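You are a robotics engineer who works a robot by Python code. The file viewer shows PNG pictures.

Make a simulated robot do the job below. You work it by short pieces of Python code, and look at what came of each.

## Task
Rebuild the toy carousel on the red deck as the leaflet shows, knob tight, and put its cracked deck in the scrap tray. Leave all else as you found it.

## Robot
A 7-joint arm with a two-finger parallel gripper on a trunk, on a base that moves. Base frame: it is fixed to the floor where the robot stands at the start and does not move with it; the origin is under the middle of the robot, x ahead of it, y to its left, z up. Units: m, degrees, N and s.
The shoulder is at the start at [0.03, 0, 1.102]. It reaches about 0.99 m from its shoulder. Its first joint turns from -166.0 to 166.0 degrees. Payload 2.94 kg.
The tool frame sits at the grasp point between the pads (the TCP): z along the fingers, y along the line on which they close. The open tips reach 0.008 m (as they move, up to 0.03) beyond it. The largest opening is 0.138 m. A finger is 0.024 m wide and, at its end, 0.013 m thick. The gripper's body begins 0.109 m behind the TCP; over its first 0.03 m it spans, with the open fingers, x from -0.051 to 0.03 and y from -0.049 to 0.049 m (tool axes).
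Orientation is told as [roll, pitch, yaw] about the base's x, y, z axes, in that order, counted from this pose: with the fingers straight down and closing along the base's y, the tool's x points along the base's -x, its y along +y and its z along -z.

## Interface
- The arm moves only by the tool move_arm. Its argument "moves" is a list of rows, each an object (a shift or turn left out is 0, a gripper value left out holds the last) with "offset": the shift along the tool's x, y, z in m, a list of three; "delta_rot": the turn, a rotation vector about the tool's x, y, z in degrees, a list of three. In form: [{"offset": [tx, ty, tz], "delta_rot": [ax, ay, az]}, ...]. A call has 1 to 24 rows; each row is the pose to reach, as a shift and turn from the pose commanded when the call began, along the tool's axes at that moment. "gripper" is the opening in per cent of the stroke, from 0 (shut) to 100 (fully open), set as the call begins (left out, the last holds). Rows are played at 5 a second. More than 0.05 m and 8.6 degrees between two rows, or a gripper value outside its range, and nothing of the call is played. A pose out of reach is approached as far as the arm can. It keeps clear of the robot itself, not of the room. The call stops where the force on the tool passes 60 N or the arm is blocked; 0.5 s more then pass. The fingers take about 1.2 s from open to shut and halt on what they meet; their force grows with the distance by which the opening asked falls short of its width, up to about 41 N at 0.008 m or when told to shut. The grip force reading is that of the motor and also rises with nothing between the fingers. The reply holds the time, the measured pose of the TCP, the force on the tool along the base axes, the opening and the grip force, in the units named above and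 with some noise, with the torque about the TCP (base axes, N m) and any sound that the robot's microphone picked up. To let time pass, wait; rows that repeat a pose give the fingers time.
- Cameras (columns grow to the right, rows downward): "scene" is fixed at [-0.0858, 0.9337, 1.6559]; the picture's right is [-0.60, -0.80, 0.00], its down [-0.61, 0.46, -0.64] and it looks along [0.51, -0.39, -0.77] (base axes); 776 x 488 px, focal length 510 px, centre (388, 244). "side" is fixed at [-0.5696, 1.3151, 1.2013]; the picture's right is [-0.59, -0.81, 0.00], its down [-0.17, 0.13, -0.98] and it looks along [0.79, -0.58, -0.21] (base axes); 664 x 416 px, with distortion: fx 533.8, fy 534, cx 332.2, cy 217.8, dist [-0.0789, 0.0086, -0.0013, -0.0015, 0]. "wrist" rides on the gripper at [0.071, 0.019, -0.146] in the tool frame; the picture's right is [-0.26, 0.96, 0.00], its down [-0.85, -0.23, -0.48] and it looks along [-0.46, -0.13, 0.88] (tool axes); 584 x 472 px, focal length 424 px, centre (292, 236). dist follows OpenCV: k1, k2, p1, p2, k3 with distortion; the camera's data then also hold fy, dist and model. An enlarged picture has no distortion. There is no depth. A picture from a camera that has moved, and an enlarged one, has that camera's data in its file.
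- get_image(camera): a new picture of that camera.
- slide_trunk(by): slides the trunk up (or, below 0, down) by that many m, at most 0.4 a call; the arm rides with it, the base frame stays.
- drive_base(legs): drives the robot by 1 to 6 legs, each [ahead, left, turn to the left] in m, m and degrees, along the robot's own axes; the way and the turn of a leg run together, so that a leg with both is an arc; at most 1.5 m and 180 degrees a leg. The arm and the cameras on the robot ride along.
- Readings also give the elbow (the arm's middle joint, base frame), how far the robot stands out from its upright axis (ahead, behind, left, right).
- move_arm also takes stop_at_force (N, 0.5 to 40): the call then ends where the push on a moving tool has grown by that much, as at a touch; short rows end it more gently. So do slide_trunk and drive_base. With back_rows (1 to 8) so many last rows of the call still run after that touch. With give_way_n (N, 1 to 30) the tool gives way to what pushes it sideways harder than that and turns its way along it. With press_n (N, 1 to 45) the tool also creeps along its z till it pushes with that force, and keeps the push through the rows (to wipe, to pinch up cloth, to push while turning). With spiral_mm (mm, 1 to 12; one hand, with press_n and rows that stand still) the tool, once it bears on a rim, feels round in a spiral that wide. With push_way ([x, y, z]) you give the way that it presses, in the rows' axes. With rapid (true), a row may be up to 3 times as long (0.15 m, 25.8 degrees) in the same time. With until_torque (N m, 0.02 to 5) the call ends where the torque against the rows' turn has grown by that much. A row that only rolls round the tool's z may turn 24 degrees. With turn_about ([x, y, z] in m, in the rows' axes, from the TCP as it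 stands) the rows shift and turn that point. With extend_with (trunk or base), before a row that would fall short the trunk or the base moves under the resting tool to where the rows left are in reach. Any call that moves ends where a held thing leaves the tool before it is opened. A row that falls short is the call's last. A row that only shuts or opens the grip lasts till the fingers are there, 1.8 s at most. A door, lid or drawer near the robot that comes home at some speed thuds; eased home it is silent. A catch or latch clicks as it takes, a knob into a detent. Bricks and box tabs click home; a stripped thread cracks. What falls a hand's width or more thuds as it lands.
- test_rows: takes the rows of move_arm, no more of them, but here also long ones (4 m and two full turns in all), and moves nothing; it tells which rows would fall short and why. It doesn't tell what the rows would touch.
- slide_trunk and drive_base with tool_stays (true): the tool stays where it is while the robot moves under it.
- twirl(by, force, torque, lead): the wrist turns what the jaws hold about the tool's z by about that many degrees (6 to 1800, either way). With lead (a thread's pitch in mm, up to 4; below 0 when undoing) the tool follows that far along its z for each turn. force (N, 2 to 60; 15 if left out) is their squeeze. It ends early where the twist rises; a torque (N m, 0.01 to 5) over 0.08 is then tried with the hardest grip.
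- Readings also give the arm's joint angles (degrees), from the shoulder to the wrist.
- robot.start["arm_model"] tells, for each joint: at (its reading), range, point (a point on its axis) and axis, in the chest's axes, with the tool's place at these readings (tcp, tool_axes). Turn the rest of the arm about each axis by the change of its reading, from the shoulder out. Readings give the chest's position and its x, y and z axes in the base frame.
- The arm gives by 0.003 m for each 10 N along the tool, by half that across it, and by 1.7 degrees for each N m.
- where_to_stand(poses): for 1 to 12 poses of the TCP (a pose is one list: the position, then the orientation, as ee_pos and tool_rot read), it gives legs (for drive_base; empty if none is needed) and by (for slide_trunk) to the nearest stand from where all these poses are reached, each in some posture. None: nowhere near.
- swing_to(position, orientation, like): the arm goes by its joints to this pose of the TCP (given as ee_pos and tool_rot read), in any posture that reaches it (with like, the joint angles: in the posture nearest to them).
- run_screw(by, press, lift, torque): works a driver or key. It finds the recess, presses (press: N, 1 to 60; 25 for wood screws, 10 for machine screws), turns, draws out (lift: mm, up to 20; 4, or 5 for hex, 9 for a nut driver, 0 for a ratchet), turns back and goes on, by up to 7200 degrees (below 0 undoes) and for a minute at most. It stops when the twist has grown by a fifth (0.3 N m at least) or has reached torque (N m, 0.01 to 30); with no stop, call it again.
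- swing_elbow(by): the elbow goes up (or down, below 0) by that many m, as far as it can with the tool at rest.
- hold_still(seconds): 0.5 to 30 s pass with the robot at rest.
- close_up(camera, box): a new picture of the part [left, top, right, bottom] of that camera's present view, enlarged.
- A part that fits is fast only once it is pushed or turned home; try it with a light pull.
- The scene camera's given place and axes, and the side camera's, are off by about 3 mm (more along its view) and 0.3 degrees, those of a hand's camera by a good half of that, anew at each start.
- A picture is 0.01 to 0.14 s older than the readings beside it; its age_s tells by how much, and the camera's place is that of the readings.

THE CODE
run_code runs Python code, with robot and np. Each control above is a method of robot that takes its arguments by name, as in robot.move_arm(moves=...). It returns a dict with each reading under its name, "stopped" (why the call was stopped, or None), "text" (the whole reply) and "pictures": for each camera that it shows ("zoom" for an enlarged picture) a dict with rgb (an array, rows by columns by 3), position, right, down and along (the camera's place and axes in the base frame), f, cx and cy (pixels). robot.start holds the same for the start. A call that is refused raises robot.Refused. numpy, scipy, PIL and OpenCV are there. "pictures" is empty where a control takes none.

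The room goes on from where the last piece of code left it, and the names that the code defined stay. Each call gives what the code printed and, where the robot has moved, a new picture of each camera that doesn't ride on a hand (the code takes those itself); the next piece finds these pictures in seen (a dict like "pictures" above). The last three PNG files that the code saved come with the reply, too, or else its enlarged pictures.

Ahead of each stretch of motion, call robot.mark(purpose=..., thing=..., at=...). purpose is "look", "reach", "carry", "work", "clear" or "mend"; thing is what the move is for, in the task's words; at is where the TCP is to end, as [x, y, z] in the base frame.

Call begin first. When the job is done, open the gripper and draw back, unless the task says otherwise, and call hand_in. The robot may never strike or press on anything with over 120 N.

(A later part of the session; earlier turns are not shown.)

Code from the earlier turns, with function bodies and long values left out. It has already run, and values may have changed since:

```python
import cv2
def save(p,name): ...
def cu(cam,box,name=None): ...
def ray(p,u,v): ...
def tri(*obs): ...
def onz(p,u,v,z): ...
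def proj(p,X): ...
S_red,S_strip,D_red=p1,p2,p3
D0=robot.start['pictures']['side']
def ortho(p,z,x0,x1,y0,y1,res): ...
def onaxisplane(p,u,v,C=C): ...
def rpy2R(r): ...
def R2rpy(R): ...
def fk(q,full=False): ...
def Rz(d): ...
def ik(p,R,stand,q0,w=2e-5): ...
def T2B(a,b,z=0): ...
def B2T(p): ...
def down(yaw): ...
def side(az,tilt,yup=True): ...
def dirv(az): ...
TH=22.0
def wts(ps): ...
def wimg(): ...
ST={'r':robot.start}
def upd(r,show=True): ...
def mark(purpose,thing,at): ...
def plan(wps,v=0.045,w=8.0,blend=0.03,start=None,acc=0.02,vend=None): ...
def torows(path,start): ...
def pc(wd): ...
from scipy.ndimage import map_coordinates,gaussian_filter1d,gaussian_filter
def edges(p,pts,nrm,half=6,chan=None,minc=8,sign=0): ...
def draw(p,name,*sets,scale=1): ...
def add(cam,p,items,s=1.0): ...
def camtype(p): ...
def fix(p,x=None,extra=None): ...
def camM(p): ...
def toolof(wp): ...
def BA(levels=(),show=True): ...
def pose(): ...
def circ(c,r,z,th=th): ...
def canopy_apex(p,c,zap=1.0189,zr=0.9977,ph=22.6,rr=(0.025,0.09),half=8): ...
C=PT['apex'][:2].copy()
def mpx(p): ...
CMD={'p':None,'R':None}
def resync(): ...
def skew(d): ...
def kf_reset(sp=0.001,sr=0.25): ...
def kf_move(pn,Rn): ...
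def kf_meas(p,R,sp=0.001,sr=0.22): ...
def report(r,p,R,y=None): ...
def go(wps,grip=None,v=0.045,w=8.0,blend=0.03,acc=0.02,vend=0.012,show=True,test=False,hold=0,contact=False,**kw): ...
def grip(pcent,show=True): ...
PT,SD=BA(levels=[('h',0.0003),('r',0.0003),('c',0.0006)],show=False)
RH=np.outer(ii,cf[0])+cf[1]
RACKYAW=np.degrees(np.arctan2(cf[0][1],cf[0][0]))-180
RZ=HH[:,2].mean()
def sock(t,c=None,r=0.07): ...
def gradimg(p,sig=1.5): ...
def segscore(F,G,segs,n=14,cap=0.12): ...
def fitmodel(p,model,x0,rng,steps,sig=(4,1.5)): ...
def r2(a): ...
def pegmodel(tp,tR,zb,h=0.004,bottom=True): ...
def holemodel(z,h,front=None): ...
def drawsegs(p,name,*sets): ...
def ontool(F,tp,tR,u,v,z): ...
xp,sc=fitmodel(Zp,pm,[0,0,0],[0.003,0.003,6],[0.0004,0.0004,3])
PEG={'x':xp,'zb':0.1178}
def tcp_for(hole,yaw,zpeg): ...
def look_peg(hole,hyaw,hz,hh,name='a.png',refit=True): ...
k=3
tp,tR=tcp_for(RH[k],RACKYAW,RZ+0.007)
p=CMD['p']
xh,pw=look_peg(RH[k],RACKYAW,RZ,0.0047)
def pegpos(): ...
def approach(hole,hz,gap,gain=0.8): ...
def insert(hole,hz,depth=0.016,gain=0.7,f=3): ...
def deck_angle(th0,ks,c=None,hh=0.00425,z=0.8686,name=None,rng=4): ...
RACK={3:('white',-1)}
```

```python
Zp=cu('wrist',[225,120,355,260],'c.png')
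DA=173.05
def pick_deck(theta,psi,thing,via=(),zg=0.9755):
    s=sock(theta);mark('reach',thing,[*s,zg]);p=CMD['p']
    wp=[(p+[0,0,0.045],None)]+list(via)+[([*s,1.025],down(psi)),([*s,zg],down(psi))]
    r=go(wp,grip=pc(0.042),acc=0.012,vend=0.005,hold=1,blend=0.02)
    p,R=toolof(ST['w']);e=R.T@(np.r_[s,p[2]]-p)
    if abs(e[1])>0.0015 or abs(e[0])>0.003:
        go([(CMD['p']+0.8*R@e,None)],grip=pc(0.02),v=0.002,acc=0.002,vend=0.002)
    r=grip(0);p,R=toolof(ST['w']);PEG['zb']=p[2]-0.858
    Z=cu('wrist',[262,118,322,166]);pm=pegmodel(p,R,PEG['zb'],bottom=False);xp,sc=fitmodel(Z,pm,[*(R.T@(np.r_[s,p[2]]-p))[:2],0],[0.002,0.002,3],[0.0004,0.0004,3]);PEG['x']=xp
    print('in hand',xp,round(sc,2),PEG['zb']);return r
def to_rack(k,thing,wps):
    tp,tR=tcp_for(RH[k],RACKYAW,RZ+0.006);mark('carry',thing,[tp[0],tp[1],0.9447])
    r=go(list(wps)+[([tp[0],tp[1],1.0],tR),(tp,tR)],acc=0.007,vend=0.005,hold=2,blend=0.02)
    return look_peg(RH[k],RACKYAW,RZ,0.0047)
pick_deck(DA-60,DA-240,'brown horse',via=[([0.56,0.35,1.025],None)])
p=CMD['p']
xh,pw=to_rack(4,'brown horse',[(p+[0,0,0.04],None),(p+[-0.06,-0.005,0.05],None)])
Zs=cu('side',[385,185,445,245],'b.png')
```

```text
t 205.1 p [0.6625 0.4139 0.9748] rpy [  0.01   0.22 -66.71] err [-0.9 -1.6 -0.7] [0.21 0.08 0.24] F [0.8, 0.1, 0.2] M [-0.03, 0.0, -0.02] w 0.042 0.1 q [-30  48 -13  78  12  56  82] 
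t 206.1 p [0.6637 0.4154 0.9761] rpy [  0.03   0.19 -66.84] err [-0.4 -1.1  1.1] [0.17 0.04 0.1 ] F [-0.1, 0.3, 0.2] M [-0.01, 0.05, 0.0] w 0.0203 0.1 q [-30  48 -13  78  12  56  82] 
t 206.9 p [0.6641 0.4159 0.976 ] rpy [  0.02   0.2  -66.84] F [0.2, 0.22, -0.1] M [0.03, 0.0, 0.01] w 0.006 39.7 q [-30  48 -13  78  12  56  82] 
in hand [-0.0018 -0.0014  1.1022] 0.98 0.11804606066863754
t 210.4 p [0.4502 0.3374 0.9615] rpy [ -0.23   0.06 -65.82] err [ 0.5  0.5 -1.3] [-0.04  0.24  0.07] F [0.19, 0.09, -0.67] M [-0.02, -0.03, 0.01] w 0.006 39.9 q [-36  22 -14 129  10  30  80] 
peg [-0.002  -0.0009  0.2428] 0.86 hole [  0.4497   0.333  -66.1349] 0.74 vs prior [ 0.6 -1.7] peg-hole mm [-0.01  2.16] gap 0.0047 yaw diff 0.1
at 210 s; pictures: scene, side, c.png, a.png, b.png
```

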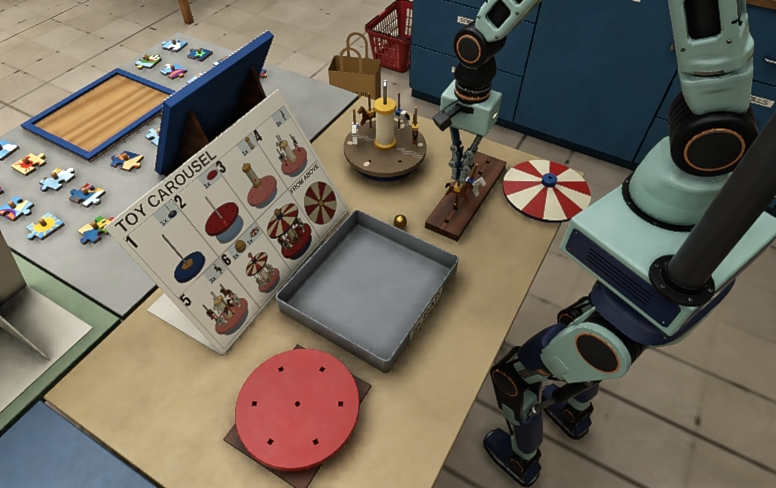

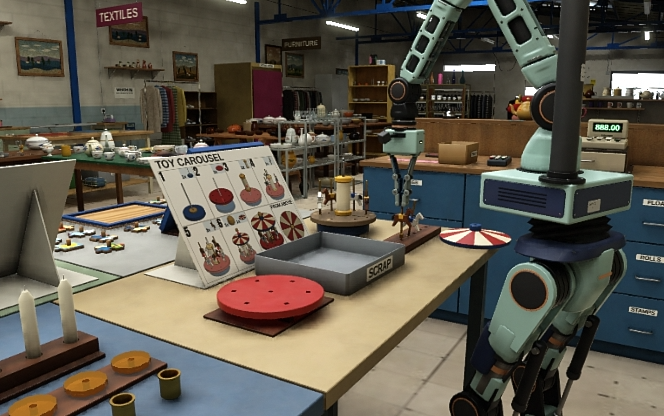

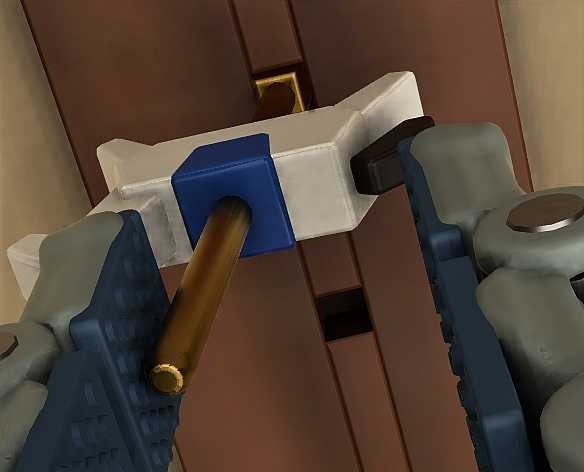

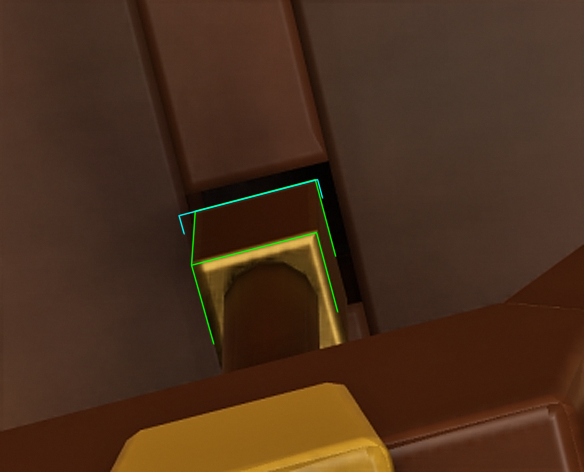

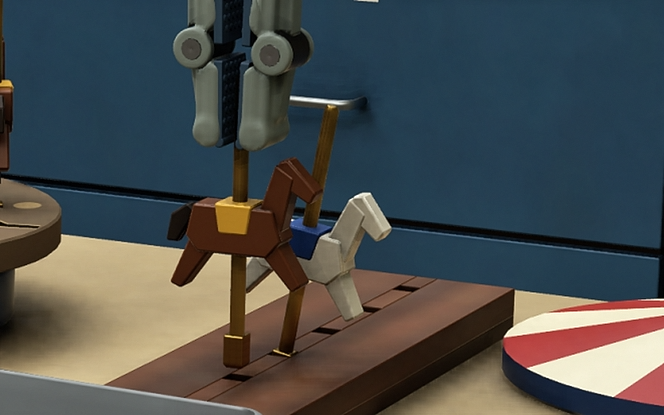

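```python
print(onz(fix(cu('wrist',[262,118,322,166])),260,177,RZ)[:2]-0.0047*dirv(RACKYAW+180)[:2],RH[4])
_segscore=segscore
MASK={'m':None}
def gradimg(p,sig=1.5):
    im=np.log(np.asarray(p['rgb']).astype(float)+25);m=MASK['m']
    if m is not None:
        idx=__import__('scipy.ndimage',fromlist=['x']).distance_transform_edt(m,return_distances=False,return_indices=True);im=im[idx[0],idx[1]]
    gx=np.stack([gaussian_filter(im[...,c],sig,order=(0,1)) for c in range(3)],-1);gy=np.stack([gaussian_filter(im[...,c],sig,order=(1,0)) for c in range(3)],-1)
    if m is not None: gx[m]=0;gy[m]=0
    return gx,gy
def look_peg(hole,hyaw,hz,hh,name='a.png',rng=0.0016):
    Z=cu('wrist',[262,118,322,166]);tp,tR=toolof(Z)
    pm=pegmodel(tp,tR,PEG['zb']);xp,s1=fitmodel(Z,pm,PEG['x'],[0.0012,0.0012,3],[0.0004,0.0004,3])
    pw=tp+tR@np.r_[xp[:2],PEG['zb']];gap=pw[2]-hz
    pts=proj(fix(Z),[tp+tR@np.r_[xp[:2]+r2(xp[2])@[a,b],z] for a in(-.0043,.0043) for b in(-.0043,.0043) for z in (PEG['zb'],PEG['zb']-0.03)])
    m=np.zeros(Z['rgb'].shape[:2],np.uint8);cv2.fillConvexPoly(m,cv2.convexHull(pts.astype(np.int32)),1);MASK['m']=m>0
    try:
        hm=holemodel(hz,hh,front=float(np.clip(gap*0.27,0.0012,0.007)));xh,s2=fitmodel(Z,hm,[*hole,hyaw],[rng,rng,0],[0.0004,0.0004,1])
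    finally: MASK['m']=None
    drawsegs(Z,name,pm(xp),hm(xh));PEG['x']=xp
    print('peg',xp,round(s1,2),'hole',xh,round(s2,2),'vs prior',((xh[:2]-hole)*1000).round(1),'peg-hole mm',((pw[:2]-xh[:2])*1000).round(2),'gap',round(gap,4),'yaw diff',round(R2rpy(tR)[2]-xp[2]-xh[2],1))
    return xh,pw
xh,pw=look_peg(RH[4],RACKYAW,RZ,0.0047)
d=insert(RH[4],RZ)
if d>0.009:
    RACK[4]=('brown',-1);mark('clear','brown horse',CMD['p']+[0,0,0.04]);r=grip(pc(0.042))
    x=deck_angle(DA,[0,-1],name='b.png')
```

```text
[0.4502 0.3345] [0.4491 0.3347]
peg [-0.002  -0.0009  0.3214] 0.86 hole [  0.4501   0.3344 -67.4978] 0.72 vs prior [ 1.  -0.3] peg-hole mm [-0.39  0.78] gap 0.0047 yaw diff 1.4
t 213.7 p [0.4495 0.337  0.9444] rpy [ -0.34   0.15 -65.8 ] err [0.2 0.3 0. ] [-0.01  0.37  0.09] F [0.7, -1.0, -0.6] M [0.04, 0.02, -0.01] w 0.006 39.5 q [-34  24 -12 129  12  28  79] STOP stopped in row 13: the force on the tool changed by as much as was asked; the commanded pose now lies on the row's line, as far along as the tool got
  peg-hole [-0.32  0.14] depth 0.0124
t 214.5 p [0.4495 0.3369 0.9444] rpy [ -0.36   0.16 -65.8 ] F [0.0, -0.11, 0.19] M [-0.03, -0.03, 0.02] w 0.042 0.1 q [-34  24 -12 129  12  28  79] 
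deck [  0.6909   0.3504 172.3837] 0.99
at 215 s; pictures: scene, side, a.png, b.png
```

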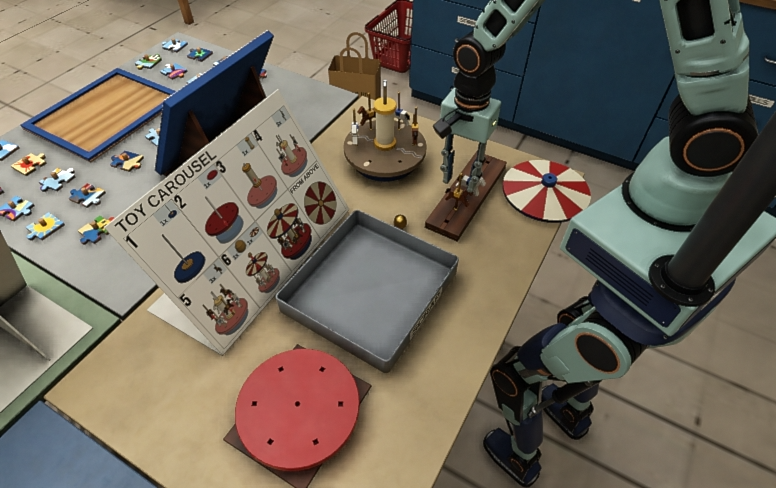

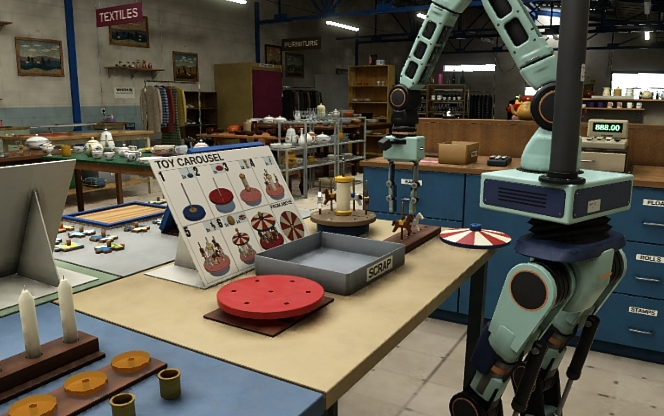

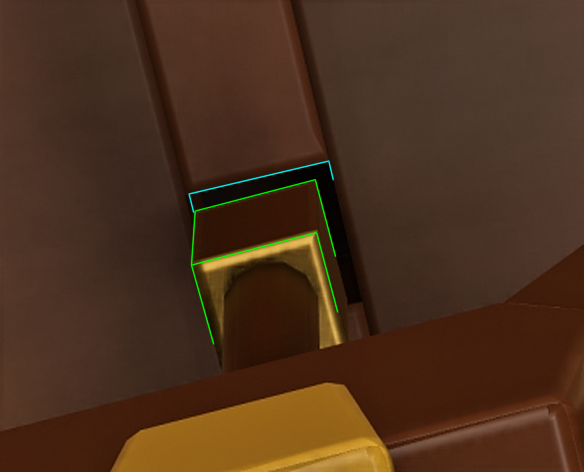

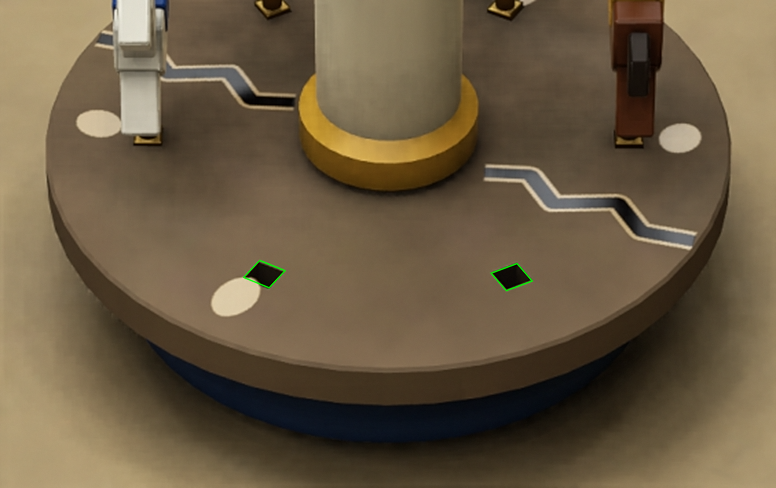

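```python
DA=172.8;ROFF=np.array([0.0008,-0.0003]);RH0=RH.copy();RH=RH0+ROFF
def finish_rack(k,xh,col,face):
    pw=pegpos();ok=np.linalg.norm(xh[:2]-RH[k])<0.0016
    h=xh[:2] if ok else RH[k]
    d=insert(h,RZ,gain=0.75)
    if d>0.009:
        RACK[k]=(col,face);mark('clear',col+' horse',CMD['p']+[0,0,0.04]);grip(pc(0.042));return True
    return False
pick_deck(DA-120,DA-300,'white horse',via=[([0.56,0.385,1.025],None),([*sock(95,r=0.075),1.03],down(-100))])
p=CMD['p']
xh,pw=to_rack(5,'white horse',[(p+[0,0,0.04],None),([*sock(85,r=0.092),1.025],down(-100)),([0.59,0.44,1.02],down(-67))])
Zs=cu('side',[375,185,445,245],'b.png')
```

```text
t 218.7 p [0.7322 0.4072 0.9744] rpy [  -0.17   -0.13 -127.25] err [-1.   0.3 -1.1] [ 0.    0.21 -0.05] F [0.8, 0.0, 0.0] M [0.01, -0.04, 0.03] w 0.042 0.0 q [-30  60 -25  56  23  68 136] 
t 220.0 p [0.7323 0.4072 0.9744] rpy [  -0.16   -0.12 -127.24] F [-0.19, 0.06, 0.12] M [-0.02, -0.02, 0.01] w 0.006 40.4 q [-30  60 -25  56  23  68 136] 
in hand [-0.      0.0003  0.914 ] 0.93 0.11640300905536916
t 224.7 p [0.4324 0.3751 0.9591] rpy [  0.11   0.12 -66.09] err [ 0.4 -0.8 -2. ] [ 0.15 -0.05 -0.01] F [0.19, 0.17, -0.05] M [0.04, 0.0, 0.0] w 0.006 39.5 q [-42  22 -13 129  10  30  87] 
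peg [-0.0002 -0.0004 -0.2161] 0.88 hole [  0.4321   0.3754 -67.4267] 0.78 vs prior [-0.2 -0.5] peg-hole mm [ 0.05 -0.37] gap 0.004 yaw diff 1.6
at 225 s; pictures: scene, side, a.png, b.png
```

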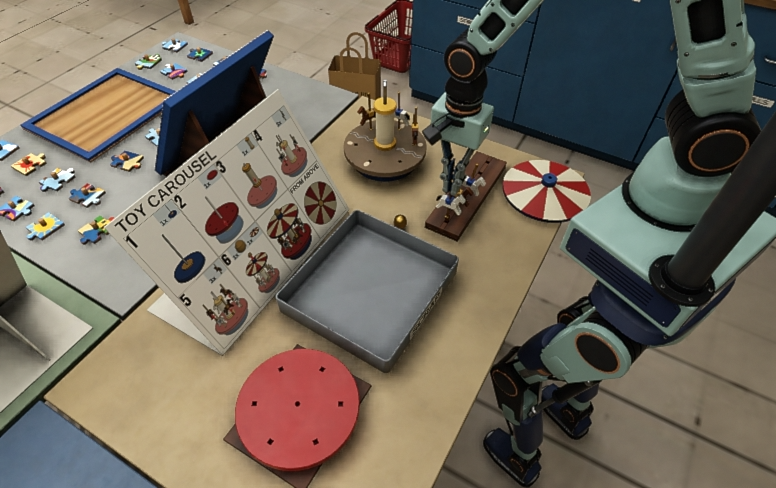

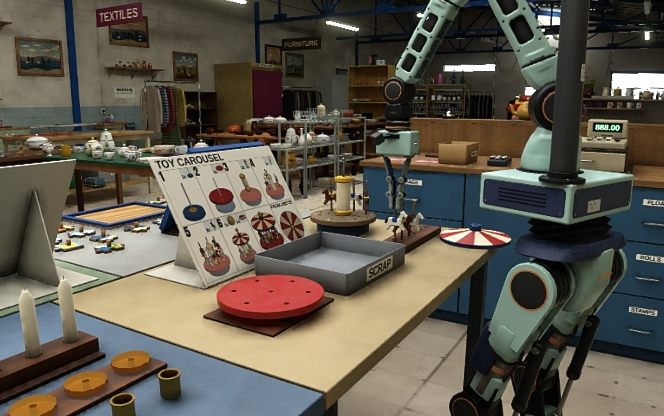

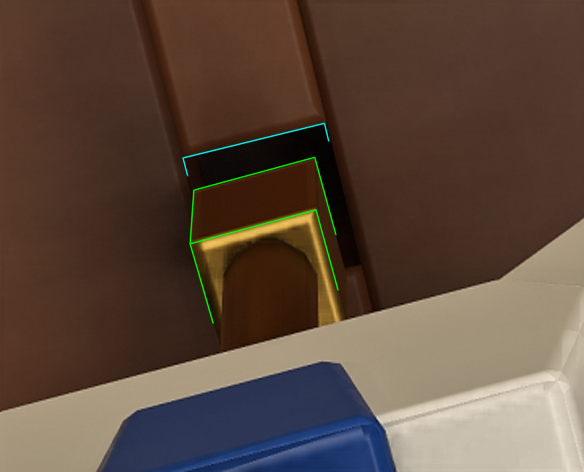

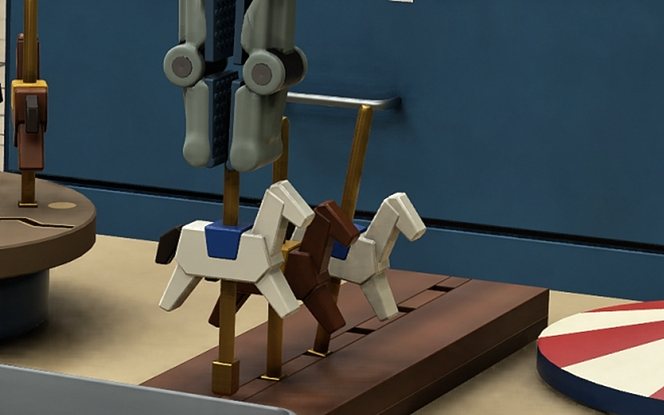

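```python
def to_rack(k,thing,wps):
    PEG['x'][2]=0
    tp,tR=tcp_for(RH[k],RACKYAW,RZ+0.0065);mark('carry',thing,[tp[0],tp[1],0.9447])
    r=go(list(wps)+[([tp[0],tp[1],1.0],tR),(tp,tR)],acc=0.007,vend=0.005,hold=2,blend=0.02)
    return look_peg(RH[k],RACKYAW,RZ,0.0047)
if finish_rack(5,xh,'white',-1):
    x=deck_angle(DA,[0,-1,-2]);DA=x[2]
    pick_deck(DA+60,DA-300,'brown horse',via=[([0.53,0.34,1.025],down(-90))])
    p=CMD['p']
    xh,pw=to_rack(2,'brown horse',[(p+[0,0,0.04],None),([0.61,0.268,1.025],down(-110)),([0.555,0.28,1.02],down(-67))])
    Zs=cu('side',[375,185,445,245],'b.png')
```

```text
t 227.6 p [0.4327 0.3768 0.9451] rpy [  0.04   0.13 -66.2 ] err [0.6 0.9 0. ] [ 0.12  0.03 -0.12] F [0.2, 0.4, 1.0] M [0.01, 0.06, 0.04] w 0.006 39.0 q [-41  25 -12 129  11  28  86] STOP stopped in row 12: the force on the tool changed by as much as was asked; the commanded pose now lies on the row's line, as far along as the tool got
  peg-hole [0.24 1.33] depth 0.01
t 228.3 p [0.4325 0.3757 0.9451] rpy [ -0.08   0.21 -66.25] F [-0.16, 0.27, 0.46] M [-0.01, 0.0, 0.01] w 0.0419 0.0 q [-41  25 -12 129  11  28  86] 
deck [  0.6916   0.3507 172.9927] 0.99
t 232.0 p [0.6489 0.2958 0.9745] rpy [   0.04   -0.13 -126.98] err [ 0.2  0.5 -1. ] [-0.13  0.05  0.03] F [0.1, 0.1, 0.2] M [0.01, 0.04, 0.02] w 0.0419 0.1 q [-30  43 -27  91  23  52 122] 
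t 233.0 p [0.6489 0.2958 0.9743] rpy [   0.03   -0.13 -126.98] F [0.05, -0.02, -0.02] M [0.03, -0.01, -0.01] w 0.006 39.8 q [-30  43 -27  91  23  52 122] 
in hand [-0.0012 -0.0009 -0.2954] 0.97 0.11625094912584599
t 237.3 p [0.4849 0.2528 0.9612] rpy [ -0.18  -0.06 -67.21] err [-0.5 -0.  -0.3] [-0.13  0.15 -0.22] F [-0.17, -0.07, -0.3] M [-0.02, 0.01, 0.0] w 0.006 39.8 q [-23  23 -15 127  11  31  67] 
peg [-0.0014 -0.0007  0.3723] 0.79 hole [  0.4849   0.2522 -67.7686] 0.61 vs prior [-0.3  0.8] peg-hole mm [-0.34 -1.18] gap 0.0062 yaw diff 0.2
at 237 s; pictures: scene, side, a.png, b.png
```

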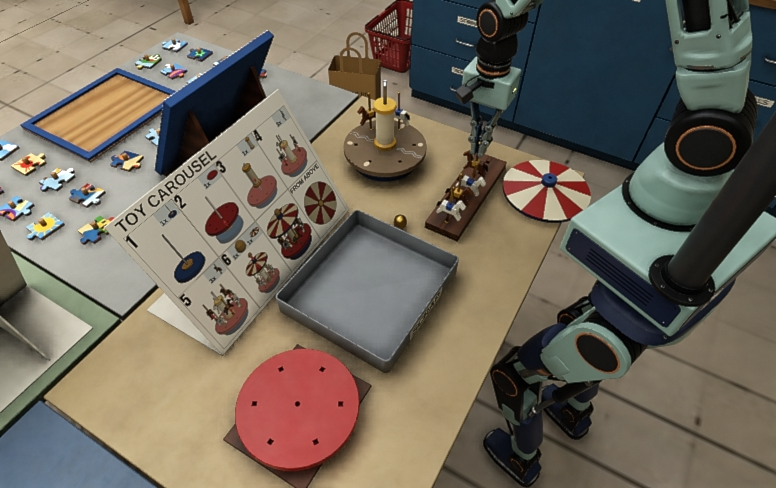

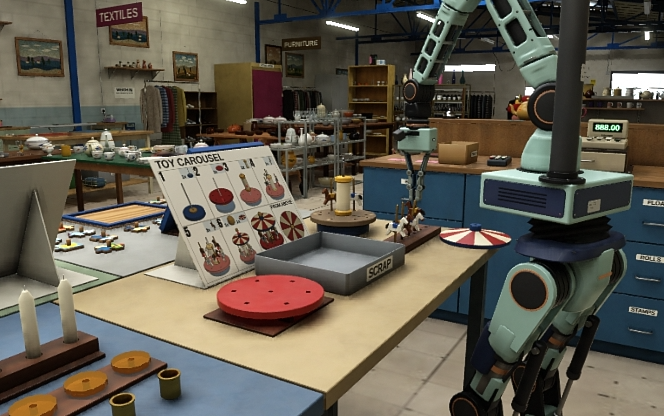

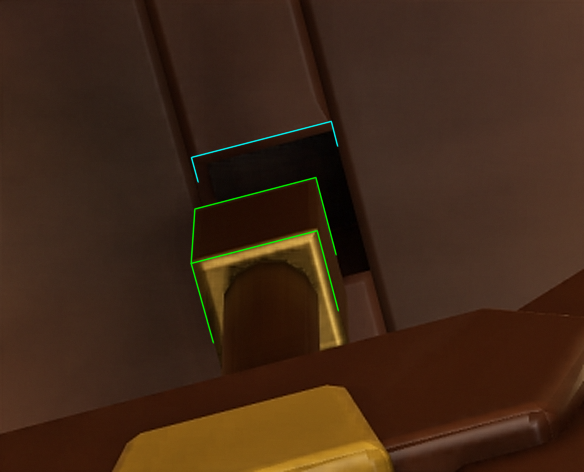

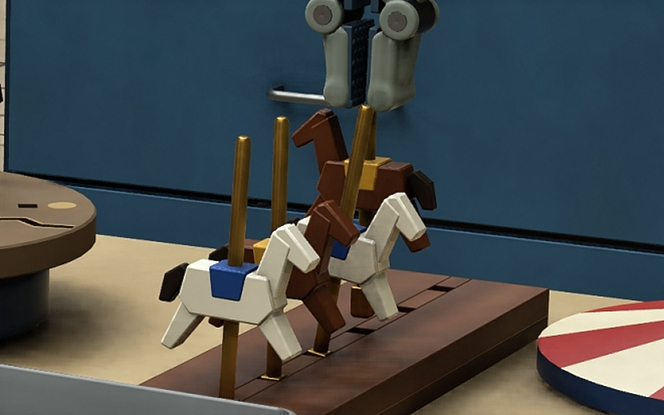

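```python
if finish_rack(2,np.r_[RH[2],0],'brown',1):
    x=deck_angle(DA,[0,-1,-2,1]);DA=x[2]
    pick_deck(DA+120,DA-240,'white horse',via=[([0.60,0.26,1.025],None)])
    p=CMD['p']
    xh,pw=to_rack(1,'white horse',[(p+[0,0,0.04],None),([0.66,0.265,1.025],down(-67)),([0.57,0.24,1.02],down(-67))])
    Zs=cu('side',[375,185,445,245],'b.png')
```

```text
t 240.3 p [0.4869 0.2529 0.943 ] rpy [ -0.03  -0.02 -67.24] err [ 1.1 -0.3  0. ] [-0.02  0.   -0.22] F [-1.0, 0.1, -0.3] M [0.0, -0.03, -0.01] w 0.006 39.3 q [-22  26 -14 127  13  28  65] STOP stopped in row 13: the force on the tool changed by as much as was asked; the commanded pose now lies on the row's line, as far along as the tool got
  peg-hole [ 1.65 -0.12] depth 0.012
t 241.1 p [0.4844 0.2524 0.945 ] rpy [ -0.09  -0.07 -67.2 ] F [-0.02, 0.3, -0.04] M [0.0, 0.01, -0.02] w 0.042 0.1 q [-22  26 -14 127  13  28  65] 
deck [  0.6915   0.3507 172.9635] 0.99
t 244.2 p [0.7185 0.2871 0.9773] rpy [ -0.08  -0.04 -67.21] err [0.3 0.4 1.8] [-0.07  0.06 -0.17] F [0.1, -0.3, -0.8] M [-0.02, 0.02, -0.01] w 0.042 0.0 q [-17  50 -14  72  13  59  69] 
t 245.2 p [0.7184 0.287  0.9774] rpy [ -0.05  -0.04 -67.21] F [0.0, -0.14, -0.22] M [0.02, 0.0, 0.02] w 0.006 39.7 q [-17  50 -14  72  13  59  69] 
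in hand [-0.0008  0.     -0.059 ] 0.94 0.1193703273118849
t 248.7 p [0.5035 0.2102 0.9648] rpy [ -0.07   0.01 -67.31] err [ 1.1 -0.4  0.2] [-0.02  0.07 -0.31] F [-0.32, -0.12, -0.12] M [0.0, -0.02, -0.01] w 0.006 39.8 q [-17  24 -16 125  12  33  60] 
peg [-0.0009 -0.0006  0.0628] 0.81 hole [  0.5034   0.2107 -67.4443] 0.61 vs prior [0.7 0.8] peg-hole mm [-0.26 -1.59] gap 0.0067 yaw diff 0.1
at 249 s; pictures: scene, side, a.png, b.png
```

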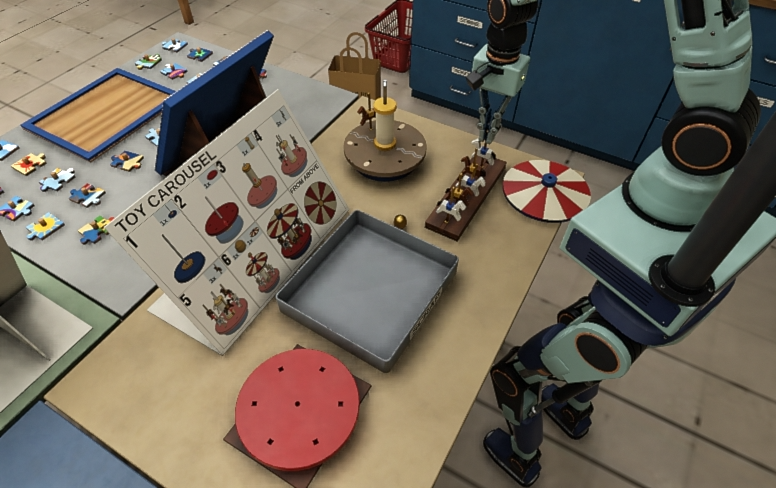

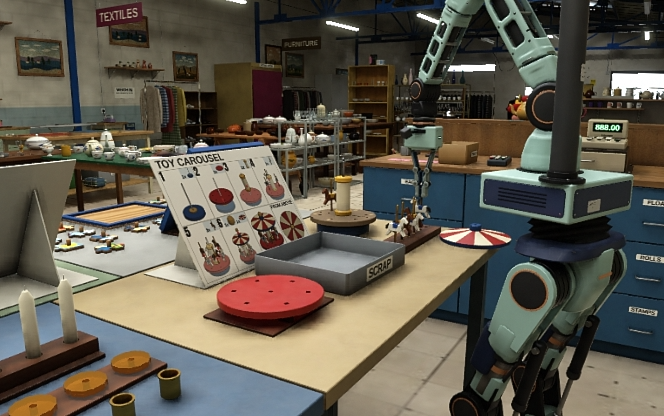

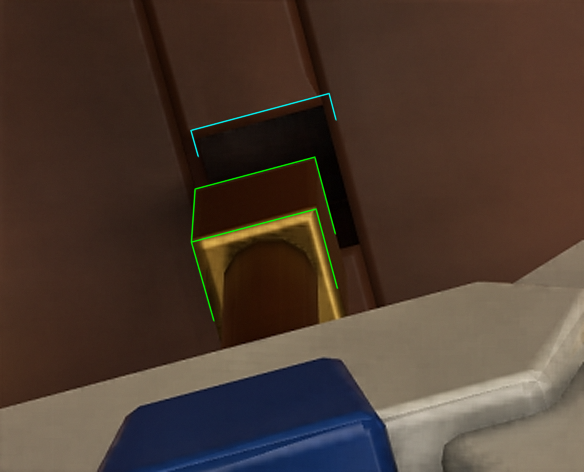

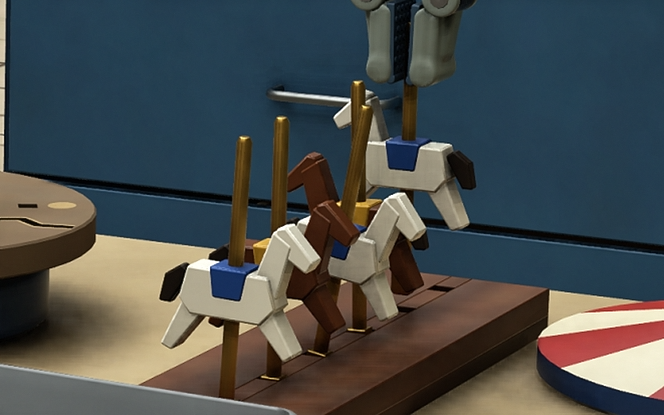

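```python
if finish_rack(1,np.r_[RH[1]+[0.0005,0],0],'white',1):
    x=deck_angle(DA,[0,-1,-2,1]);DA=x[2]
    pick_deck(DA+180,DA-180,'brown horse',via=[([0.62,0.23,1.025],down(-67)),([*sock(310,r=0.08),1.03],down(-45))])
    p=CMD['p']
    xh,pw=to_rack(0,'brown horse',[(p+[0,0,0.04],None),([*sock(310,r=0.09),1.025],down(-45)),([0.67,0.23,1.02],down(-67))])
    Zs=cu('side',[375,185,445,245],'b.png')
```

```text
t 251.9 p [0.5034 0.2108 0.948 ] rpy [ -0.09  -0.08 -67.22] err [ 0.7 -0.4  0. ] [-0.11  0.05 -0.21] F [-0.3, -0.4, 0.2] M [0.0, 0.08, -0.02] w 0.006 39.5 q [-16  27 -15 125  13  30  59] STOP stopped in row 13: the force on the tool changed by as much as was asked; the commanded pose now lies on the row's line, as far along as the tool got
  peg-hole [-0.22 -0.42] depth 0.0101
t 252.7 p [0.5039 0.2112 0.9479] rpy [ -0.1   -0.08 -67.21] F [-0.07, 0.18, -0.22] M [0.01, -0.01, -0.03] w 0.0421 0.0 q [-16  27 -15 124  13  30  59] 
deck [  0.6915   0.3507 172.9652] 0.99
t 256.8 p [0.7607 0.3431 0.9745] rpy [ 0.12  0.16 -7.12] err [ 0.3  0.5 -1. ] [ 0.13  0.14 -0.08] F [0.2, 0.5, 0.8] M [-0.03, 0.02, 0.01] w 0.0421 0.0 q [-14  60  -2  53   2  67  20] 
t 257.7 p [0.7606 0.3428 0.9745] rpy [ 0.14  0.17 -7.12] F [-0.03, -0.12, 0.59] M [0.02, 0.03, 0.0] w 0.0059 39.8 q [-14  60  -2  53   2  67  20] 
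in hand [-0.0011 -0.0009  0.4726] 0.97 0.11654048634502057
t 262.4 p [0.5205 0.1698 0.9613] rpy [  0.05   0.05 -66.87] err [-0.2  0.1 -0.5] [ 0.06 -0.03  0.12] F [-0.73, -0.51, -0.25] M [0.02, -0.02, 0.02] w 0.0059 39.7 q [-10  26 -15 121  12  34  53] 
peg [-0.001  -0.0007 -0.0037] 0.84 hole [  0.52     0.1687 -67.4265] 0.62 vs prior [-0.3  0.3] peg-hole mm [ 0.24 -0.03] gap 0.006 yaw diff 0.6
at 262 s; pictures: scene, side, a.png, b.png
```

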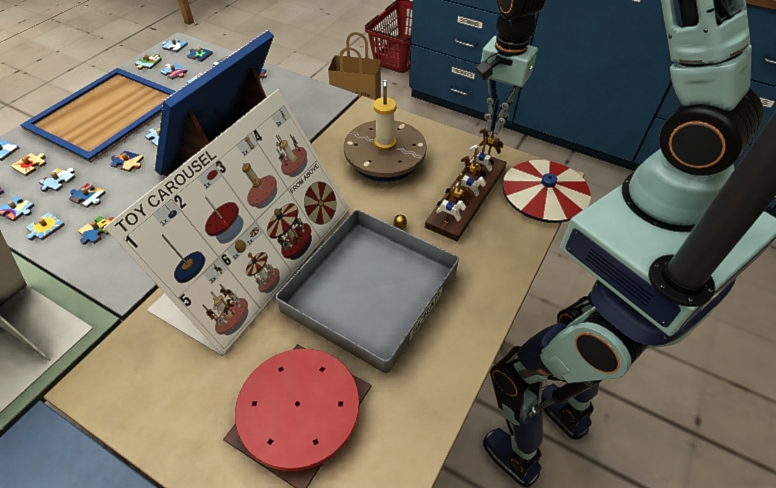

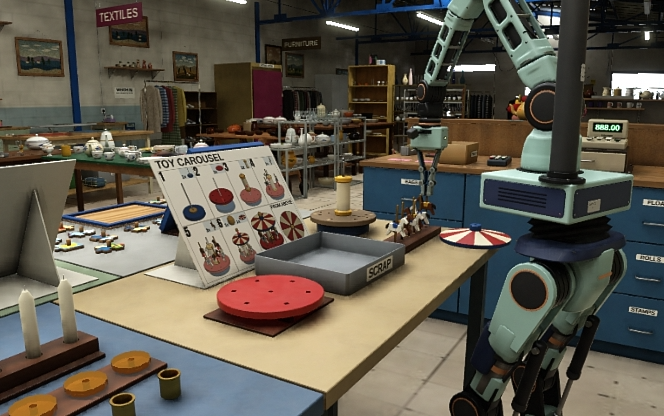

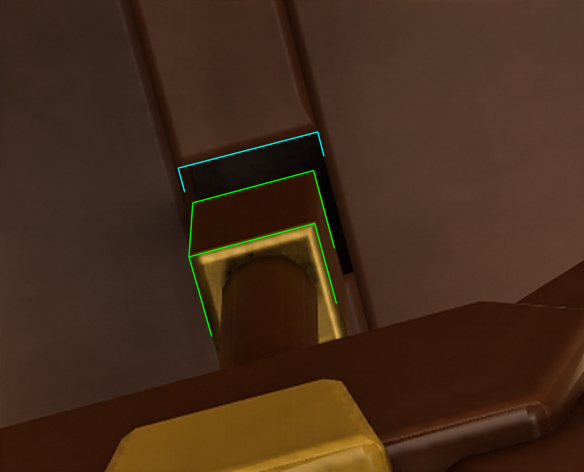

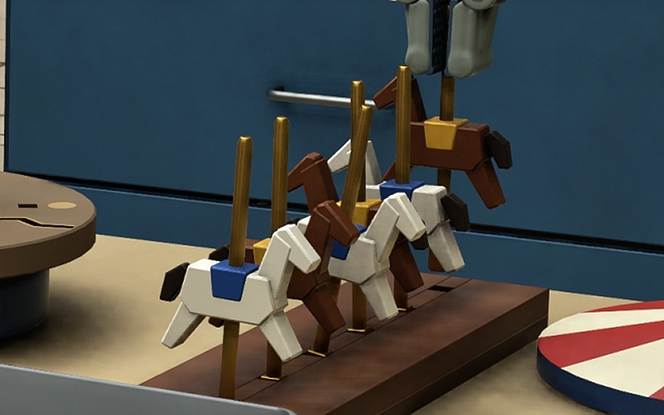

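```python
if finish_rack(0,np.r_[RH[0]+[0.0,0],0],'brown',1):
    C=np.array([0.6911,0.3511])
    mark('reach','column',[*C,0.995]);p=CMD['p']
    r=go([(p+[0,0,0.05],None),([0.64,0.30,1.09],down(-67)),([*C,1.09],down(-67)),([*C,0.996],down(-67))],grip=pc(0.068),acc=0.012,vend=0.005,hold=1,blend=0.025)
    Z=cu('wrist',[170,110,420,310],'a.png');Zs=cu('side',[310,140,380,225],'b.png')
```

```text
t 265.7 p [0.5194 0.1691 0.942 ] rpy [  0.12   0.07 -66.95] err [-1.4 -0.4  0. ] [ 0.1  -0.08  0.04] F [0.8, 0.3, -0.3] M [0.02, -0.01, 0.01] w 0.0059 39.7 q [ -9  29 -14 122  14  31  52] STOP stopped in row 14: the force on the tool changed by as much as was asked; the commanded pose now lies on the row's line, as far along as the tool got
  peg-hole [-1.12 -0.29] depth 0.0133
t 266.5 p [0.5192 0.1691 0.942 ] rpy [  0.12   0.07 -66.95] F [-0.04, 0.2, 0.01] M [-0.02, 0.0, -0.05] w 0.0419 0.0 q [ -9  29 -14 122  14  31  52] 
t 270.2 p [0.6903 0.3504 0.9965] rpy [  0.09   0.08 -66.88] err [-0.8 -0.7  0.5] [ 0.11 -0.06  0.12] F [-0.1, -0.1, 0.1] M [0.0, -0.06, 0.0] w 0.0679 0.1 q [-23  47 -13  76  11  59  76]
at 270 s; pictures: scene, side, a.png, b.png
```

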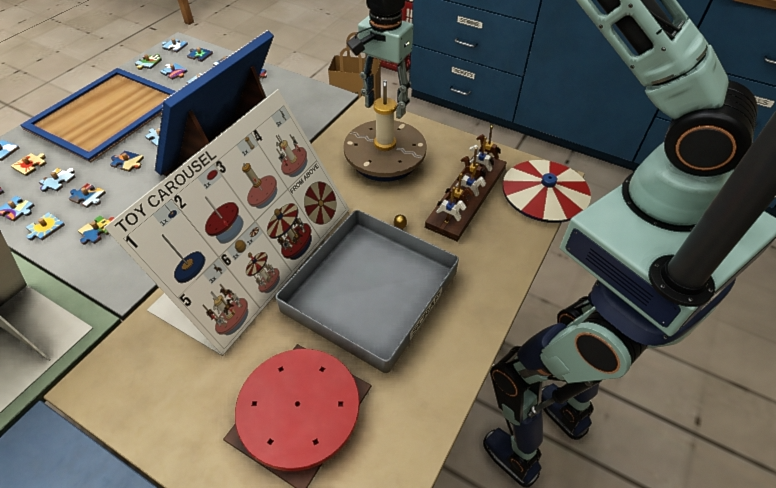

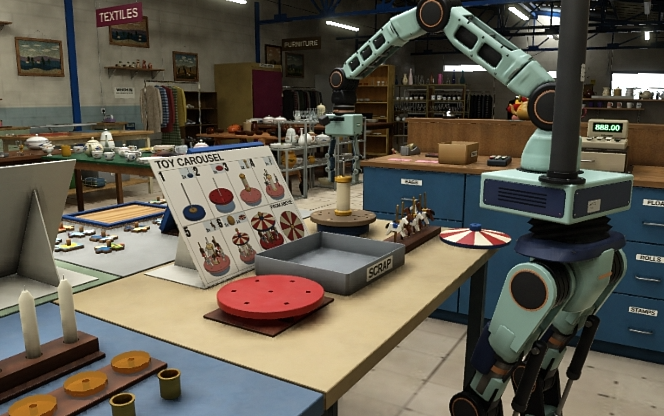

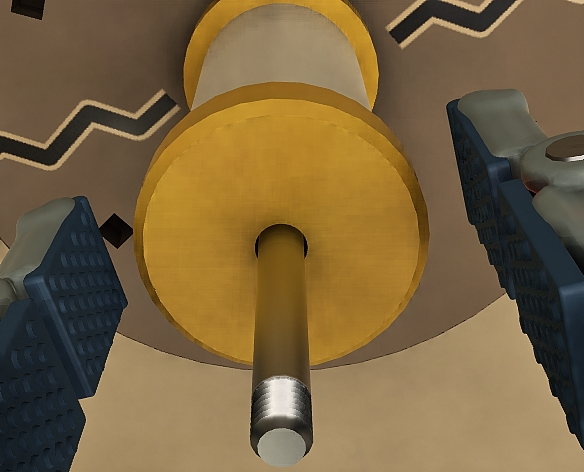

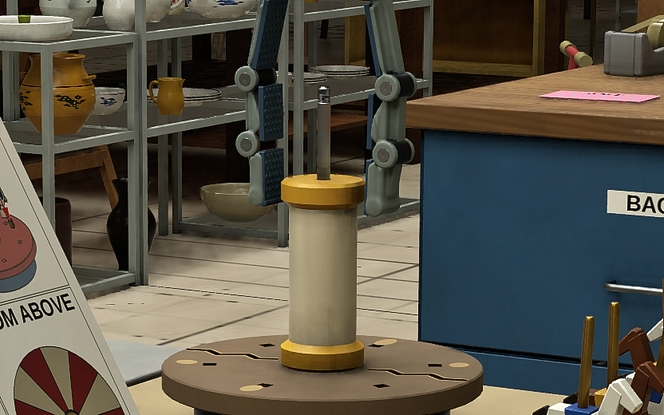

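```python
print('spindle',onz(fix(Z),281.5,447,1.0413))
r=grip(0);COLGRIP=toolof(ST['w'])
CP=T2B(0.703,0.213);zc=0.8175+(COLGRIP[0][2]-0.8686)
mark('carry','column',[CP[0],CP[1],zc])
r=go([([*C,1.19],None)],v=0.022,acc=0.005,vend=0.015)
Zs=cu('side',[310,90,380,225],'a.png')
```

```text
spindle [0.6907 0.3495 1.0413]
t 271.3 p [0.6903 0.3504 0.9964] rpy [  0.08   0.07 -66.88] F [0.3, -0.15, 0.02] M [-0.02, -0.01, 0.0] w 0.0517 39.7 q [-23  47 -13  76  11  59  76] 
t 274.2 p [0.6921 0.3501 1.1909] rpy [  0.06   0.07 -66.88] err [ 1.  -1.   0.9] [ 0.07 -0.03  0.11] F [0.2, -0.3, -0.1] M [-0.02, 0.01, 0.02] w 0.0517 40.1 q [-23  38 -14  58   9  85  78]
at 274 s; pictures: scene, side, a.png
```

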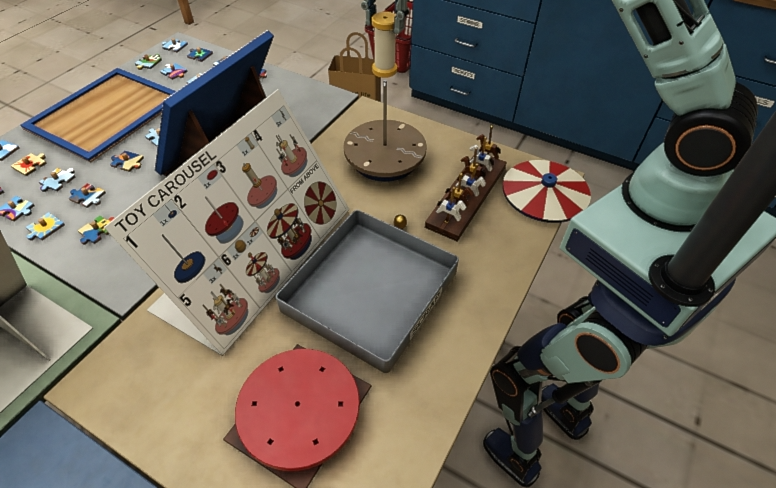

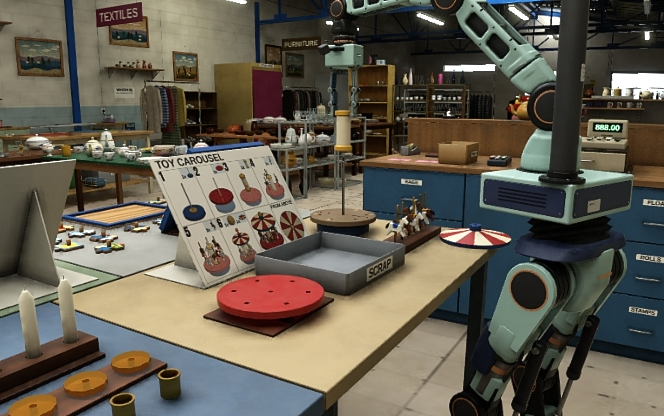

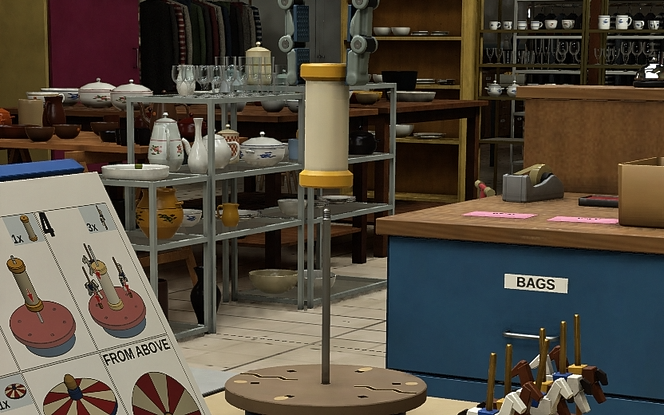

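```python
DD=cu('side',[305,200,381,242],'a.png');SD_=cu('scene',[338,115,432,187],'b.png')
x=deck_angle(DA,[0,1,2,3,4,5])
r=go([([0.63,0.41,1.19],None),([CP[0],CP[1],1.10],None),([CP[0],CP[1],zc+0.010],None)],vend=0.008,blend=0.04)
r=go([([CP[0],CP[1],zc-0.006],None)],v=0.002,acc=0.002,vend=0.002,stop_at_force=3,contact=True)
COLUMN=toolof(ST['w'])
mark('clear','column',[CP[0],CP[1],zc+0.05])
r=grip(pc(0.066))
Z=cu('wrist',[170,60,420,310],'c.png')
```

```text
deck [  0.6909   0.3513 173.0093] 0.94
t 276.8 p [0.5727 0.4615 0.9561] rpy [  0.16   0.16 -66.84] err [0.7 0.6 0.9] [ 0.18 -0.09  0.14] F [-0.3, -0.3, -1.7] M [-0.02, -0.06, -0.01] w 0.0517 40.0 q [-38  41 -10  94  10  46  90] 
t 278.9 p [0.5718 0.4619 0.9459] rpy [  0.22   0.15 -66.87] err [-0.3  1.  -0. ] [ 0.17 -0.14  0.11] F [0.3, -0.4, 0.1] M [-0.01, -0.01, -0.01] w 0.0517 40.0 q [-38  42 -10  95  10  44  90] STOP stopped in row 8: the force on the tool changed by as much as was asked; the commanded pose now lies on the row's line, as far along as the tool got
t 279.7 p [0.5719 0.462  0.9458] rpy [  0.21   0.15 -66.88] F [0.22, 0.27, -0.09] M [0.02, 0.01, -0.01] w 0.0658 0.1 q [-38  42 -10  95  10  44  90]
at 280 s; pictures: scene, side, a.png, b.png, c.png
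```

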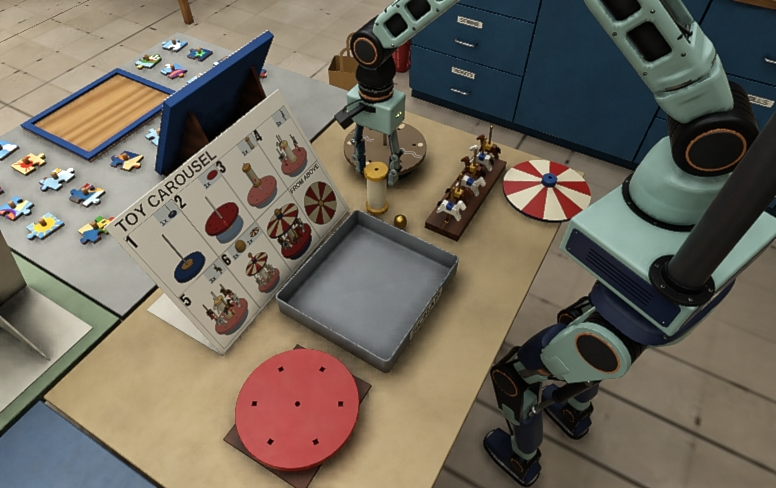

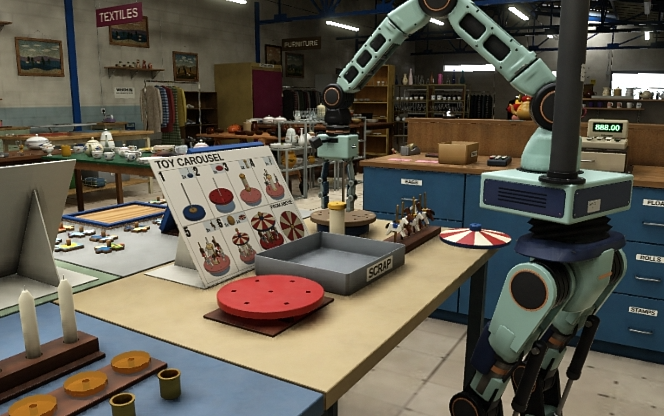

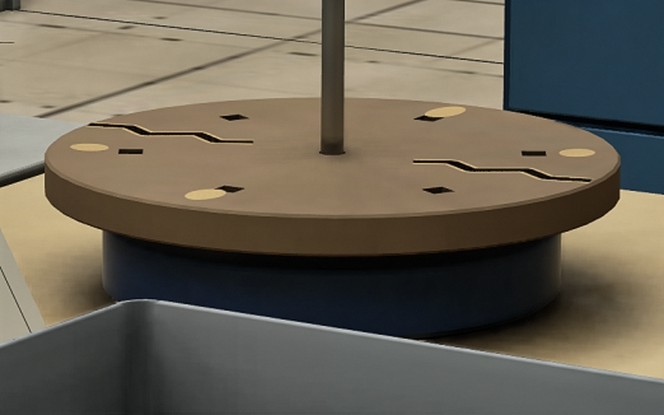

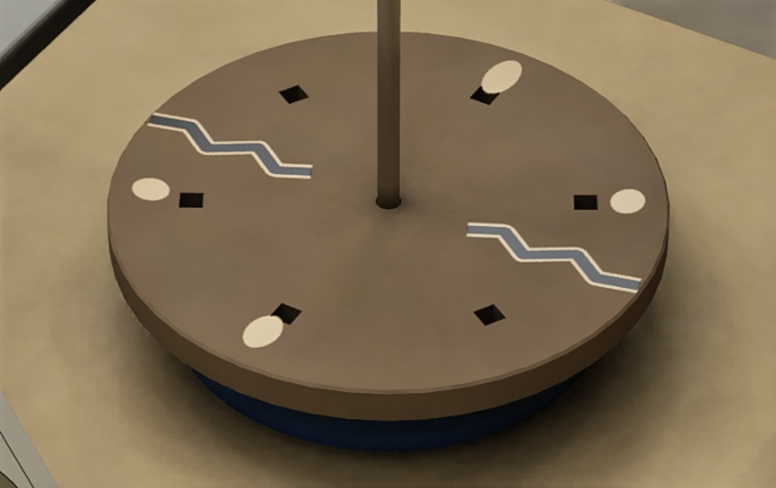

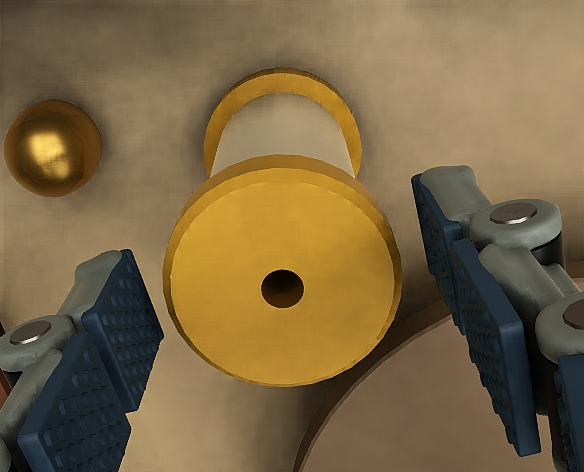

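```python
for nm,u,v in [('top l',45,160),('bot l',46,196),('top r',621,160),('bot r',619,198),('base l',103,280),('base r',562,280)]: print(nm,onaxisplane(fix(DD),u,v,C))
dcam=(np.array(D0['position'])[:2]-C);dcam/=np.linalg.norm(dcam)
for nm,u,v in [('front top',333,213),('front chamfer',333,217),('front bot',333,256)]: print(nm,onaxisplane(fix(DD),u,v,C+0.1*dcam))
print('base front top',onaxisplane(fix(DD),333,268,C+0.08*dcam),'base front bottom',onaxisplane(fix(DD),400,339,C+0.077*dcam))
RD=PT['r0'][:2];print('red',PT['r0'],B2T(PT['r0']))
dc=(np.array(D0['position'])[:2]-RD);dc/=np.linalg.norm(dc)
for nm,u,v in [('front chamfer',337,249),('front bot',337,279)]: print(nm,onaxisplane(fix(D_red),u,v,RD+0.1*dc))
print('plate',[B2T(tri((fix(S_red),*a),(fix(D_red),*b))[0]).round(4) for a,b in [((144,332),(38,266)),((616,161),(616,187))]],B2T(onz(fix(D_red),347,350,0.8245)),B2T(onz(fix(S_red),380,30,0.8245)))
print('batten',B2T(onz(fix(D_red),416,294,0.8245)),B2T(onz(fix(D_red),438,287,0.8245)),B2T(onz(fix(D_red),355,282,0.8245)))
stA=(*ST['r']['chest position'][:2],0.2,ST['r']['chest position'][2])
Cc=np.r_[C,0];Rr=np.r_[RD,0]
def TP(a,b,z,az,tilt,yup=True): return (T2B(a,b,z),side(TH+az,tilt,yup))
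for yup in (True,False):
    seq=[('pre',(Cc-dirv(82)*0.16+[0,0,0.866],side(82,4,yup))),('pinch',(Cc-dirv(82)*0.11+[0,0,0.863],side(82,4,yup))),('up',(Cc-dirv(82)*0.11+[0,0,1.07],side(82,0,yup))),
     ('m0',TP(0.72,0.1,1.1,30,0,yup)),('m1',TP(0.70,0.25,1.13,0,0,yup)),('m2',TP(0.6,0.42,1.1,-20,5,yup)),('tray',TP(0.50,0.47,0.89,-30,20,yup)),('tray2',TP(0.52,0.46,0.86,-30,50,yup)),('redpre',TP(0.40,0.687,0.863,0,12,yup)),('red',TP(0.455,0.687,0.852,0,12,yup))]
    q=np.array([25,70,0,60,-105,-95,100 if yup else -80.]);print('yup',yup)
    for k,(p,R) in seq:
        q0=q.copy();q0[2]*=0.3
        q,er=ik(p,R,stA,q0);print(k,q.round(0),round(er,4))
```

```text
top l (-0.1001, 0.8657)
bot l (-0.0999, 0.8529)
top r (0.1003, 0.8668)
bot r (0.0998, 0.8533)
base l (-0.0801, 0.8228)
base r (0.0805, 0.8238)
front top (0.0003, 0.8697)
front chamfer (0.0003, 0.8683)
front bot (0.0003, 0.8552)
base front top (0.0004, 0.8465) base front bottom (0.0229, 0.8216)
red [0.2638 0.8479 0.8554] [0.5622 0.6873 0.8554]
front chamfer (-0.001, 0.854)
front bot (-0.0013, 0.8416)
plate [array([0.6394, 0.788 , 0.8241]), array([0.4838, 0.5873, 0.8251])] [0.481  0.7857 0.8245] [0.642  0.5899 0.8245]
batten [0.4901 0.7296 0.8245] [0.4867 0.7193 0.8245] [0.5181 0.7329 0.8245]
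yup True
pre [  26.   91.   -2.   56. -106.  -98.  121.] 0.0
pinch [  23.   90.    0.   60. -105.  -94.  119.] 0.0
up [  24.   62.    2.   82. -103.  -97.  125.] 0.0
m0 [ 12.  42.   6. 130. -60. -83.  95.] 0.0
m1 [-16.  39.  32. 144.  19. -95.  71.] 0.0
m2 [ -51.   54.   44.  118.   70. -113.   65.] 0.0
tray [ -70.   76.   37.   97.   86. -105.   79.] 0.0
tray2 [-56.  63.  39. 108.  91. -73.  70.] 0.0
redpre [-105.   84.   18.   70.   84.  -93.   62.] 0.0
red [-104.   85.   10.   68.   85.  -86.   62.] 0.0
yup False
pre [  26.   91.   -2.   56. -106.  -98.  -59.] 0.0
pinch [  23.   90.    0.   60. -105.  -94.  -61.] 0.0
up [  24.   62.    2.   82. -103.  -97.  -55.] 0.0
m0 [ 12.  42.   6. 130. -60. -83. -85.] 0.0
m1 [ -16.   39.   32.  144.   19.  -95. -109.] 0.0
m2 [ -51.   54.   44.  119.   70. -113. -115.] 0.0
tray [ -70.   76.   37.   97.   86. -105. -101.] 0.0
tray2 [ -56.   63.   39.  108.   91.  -73. -110.] 0.0
redpre [-105.   84.   18.   70.   84.  -93. -118.] 0.0
red [-104.   85.   10.   68.   85.  -86. -118.] 0.0
at 280 s; pictures: none, as the robot has not moved
```

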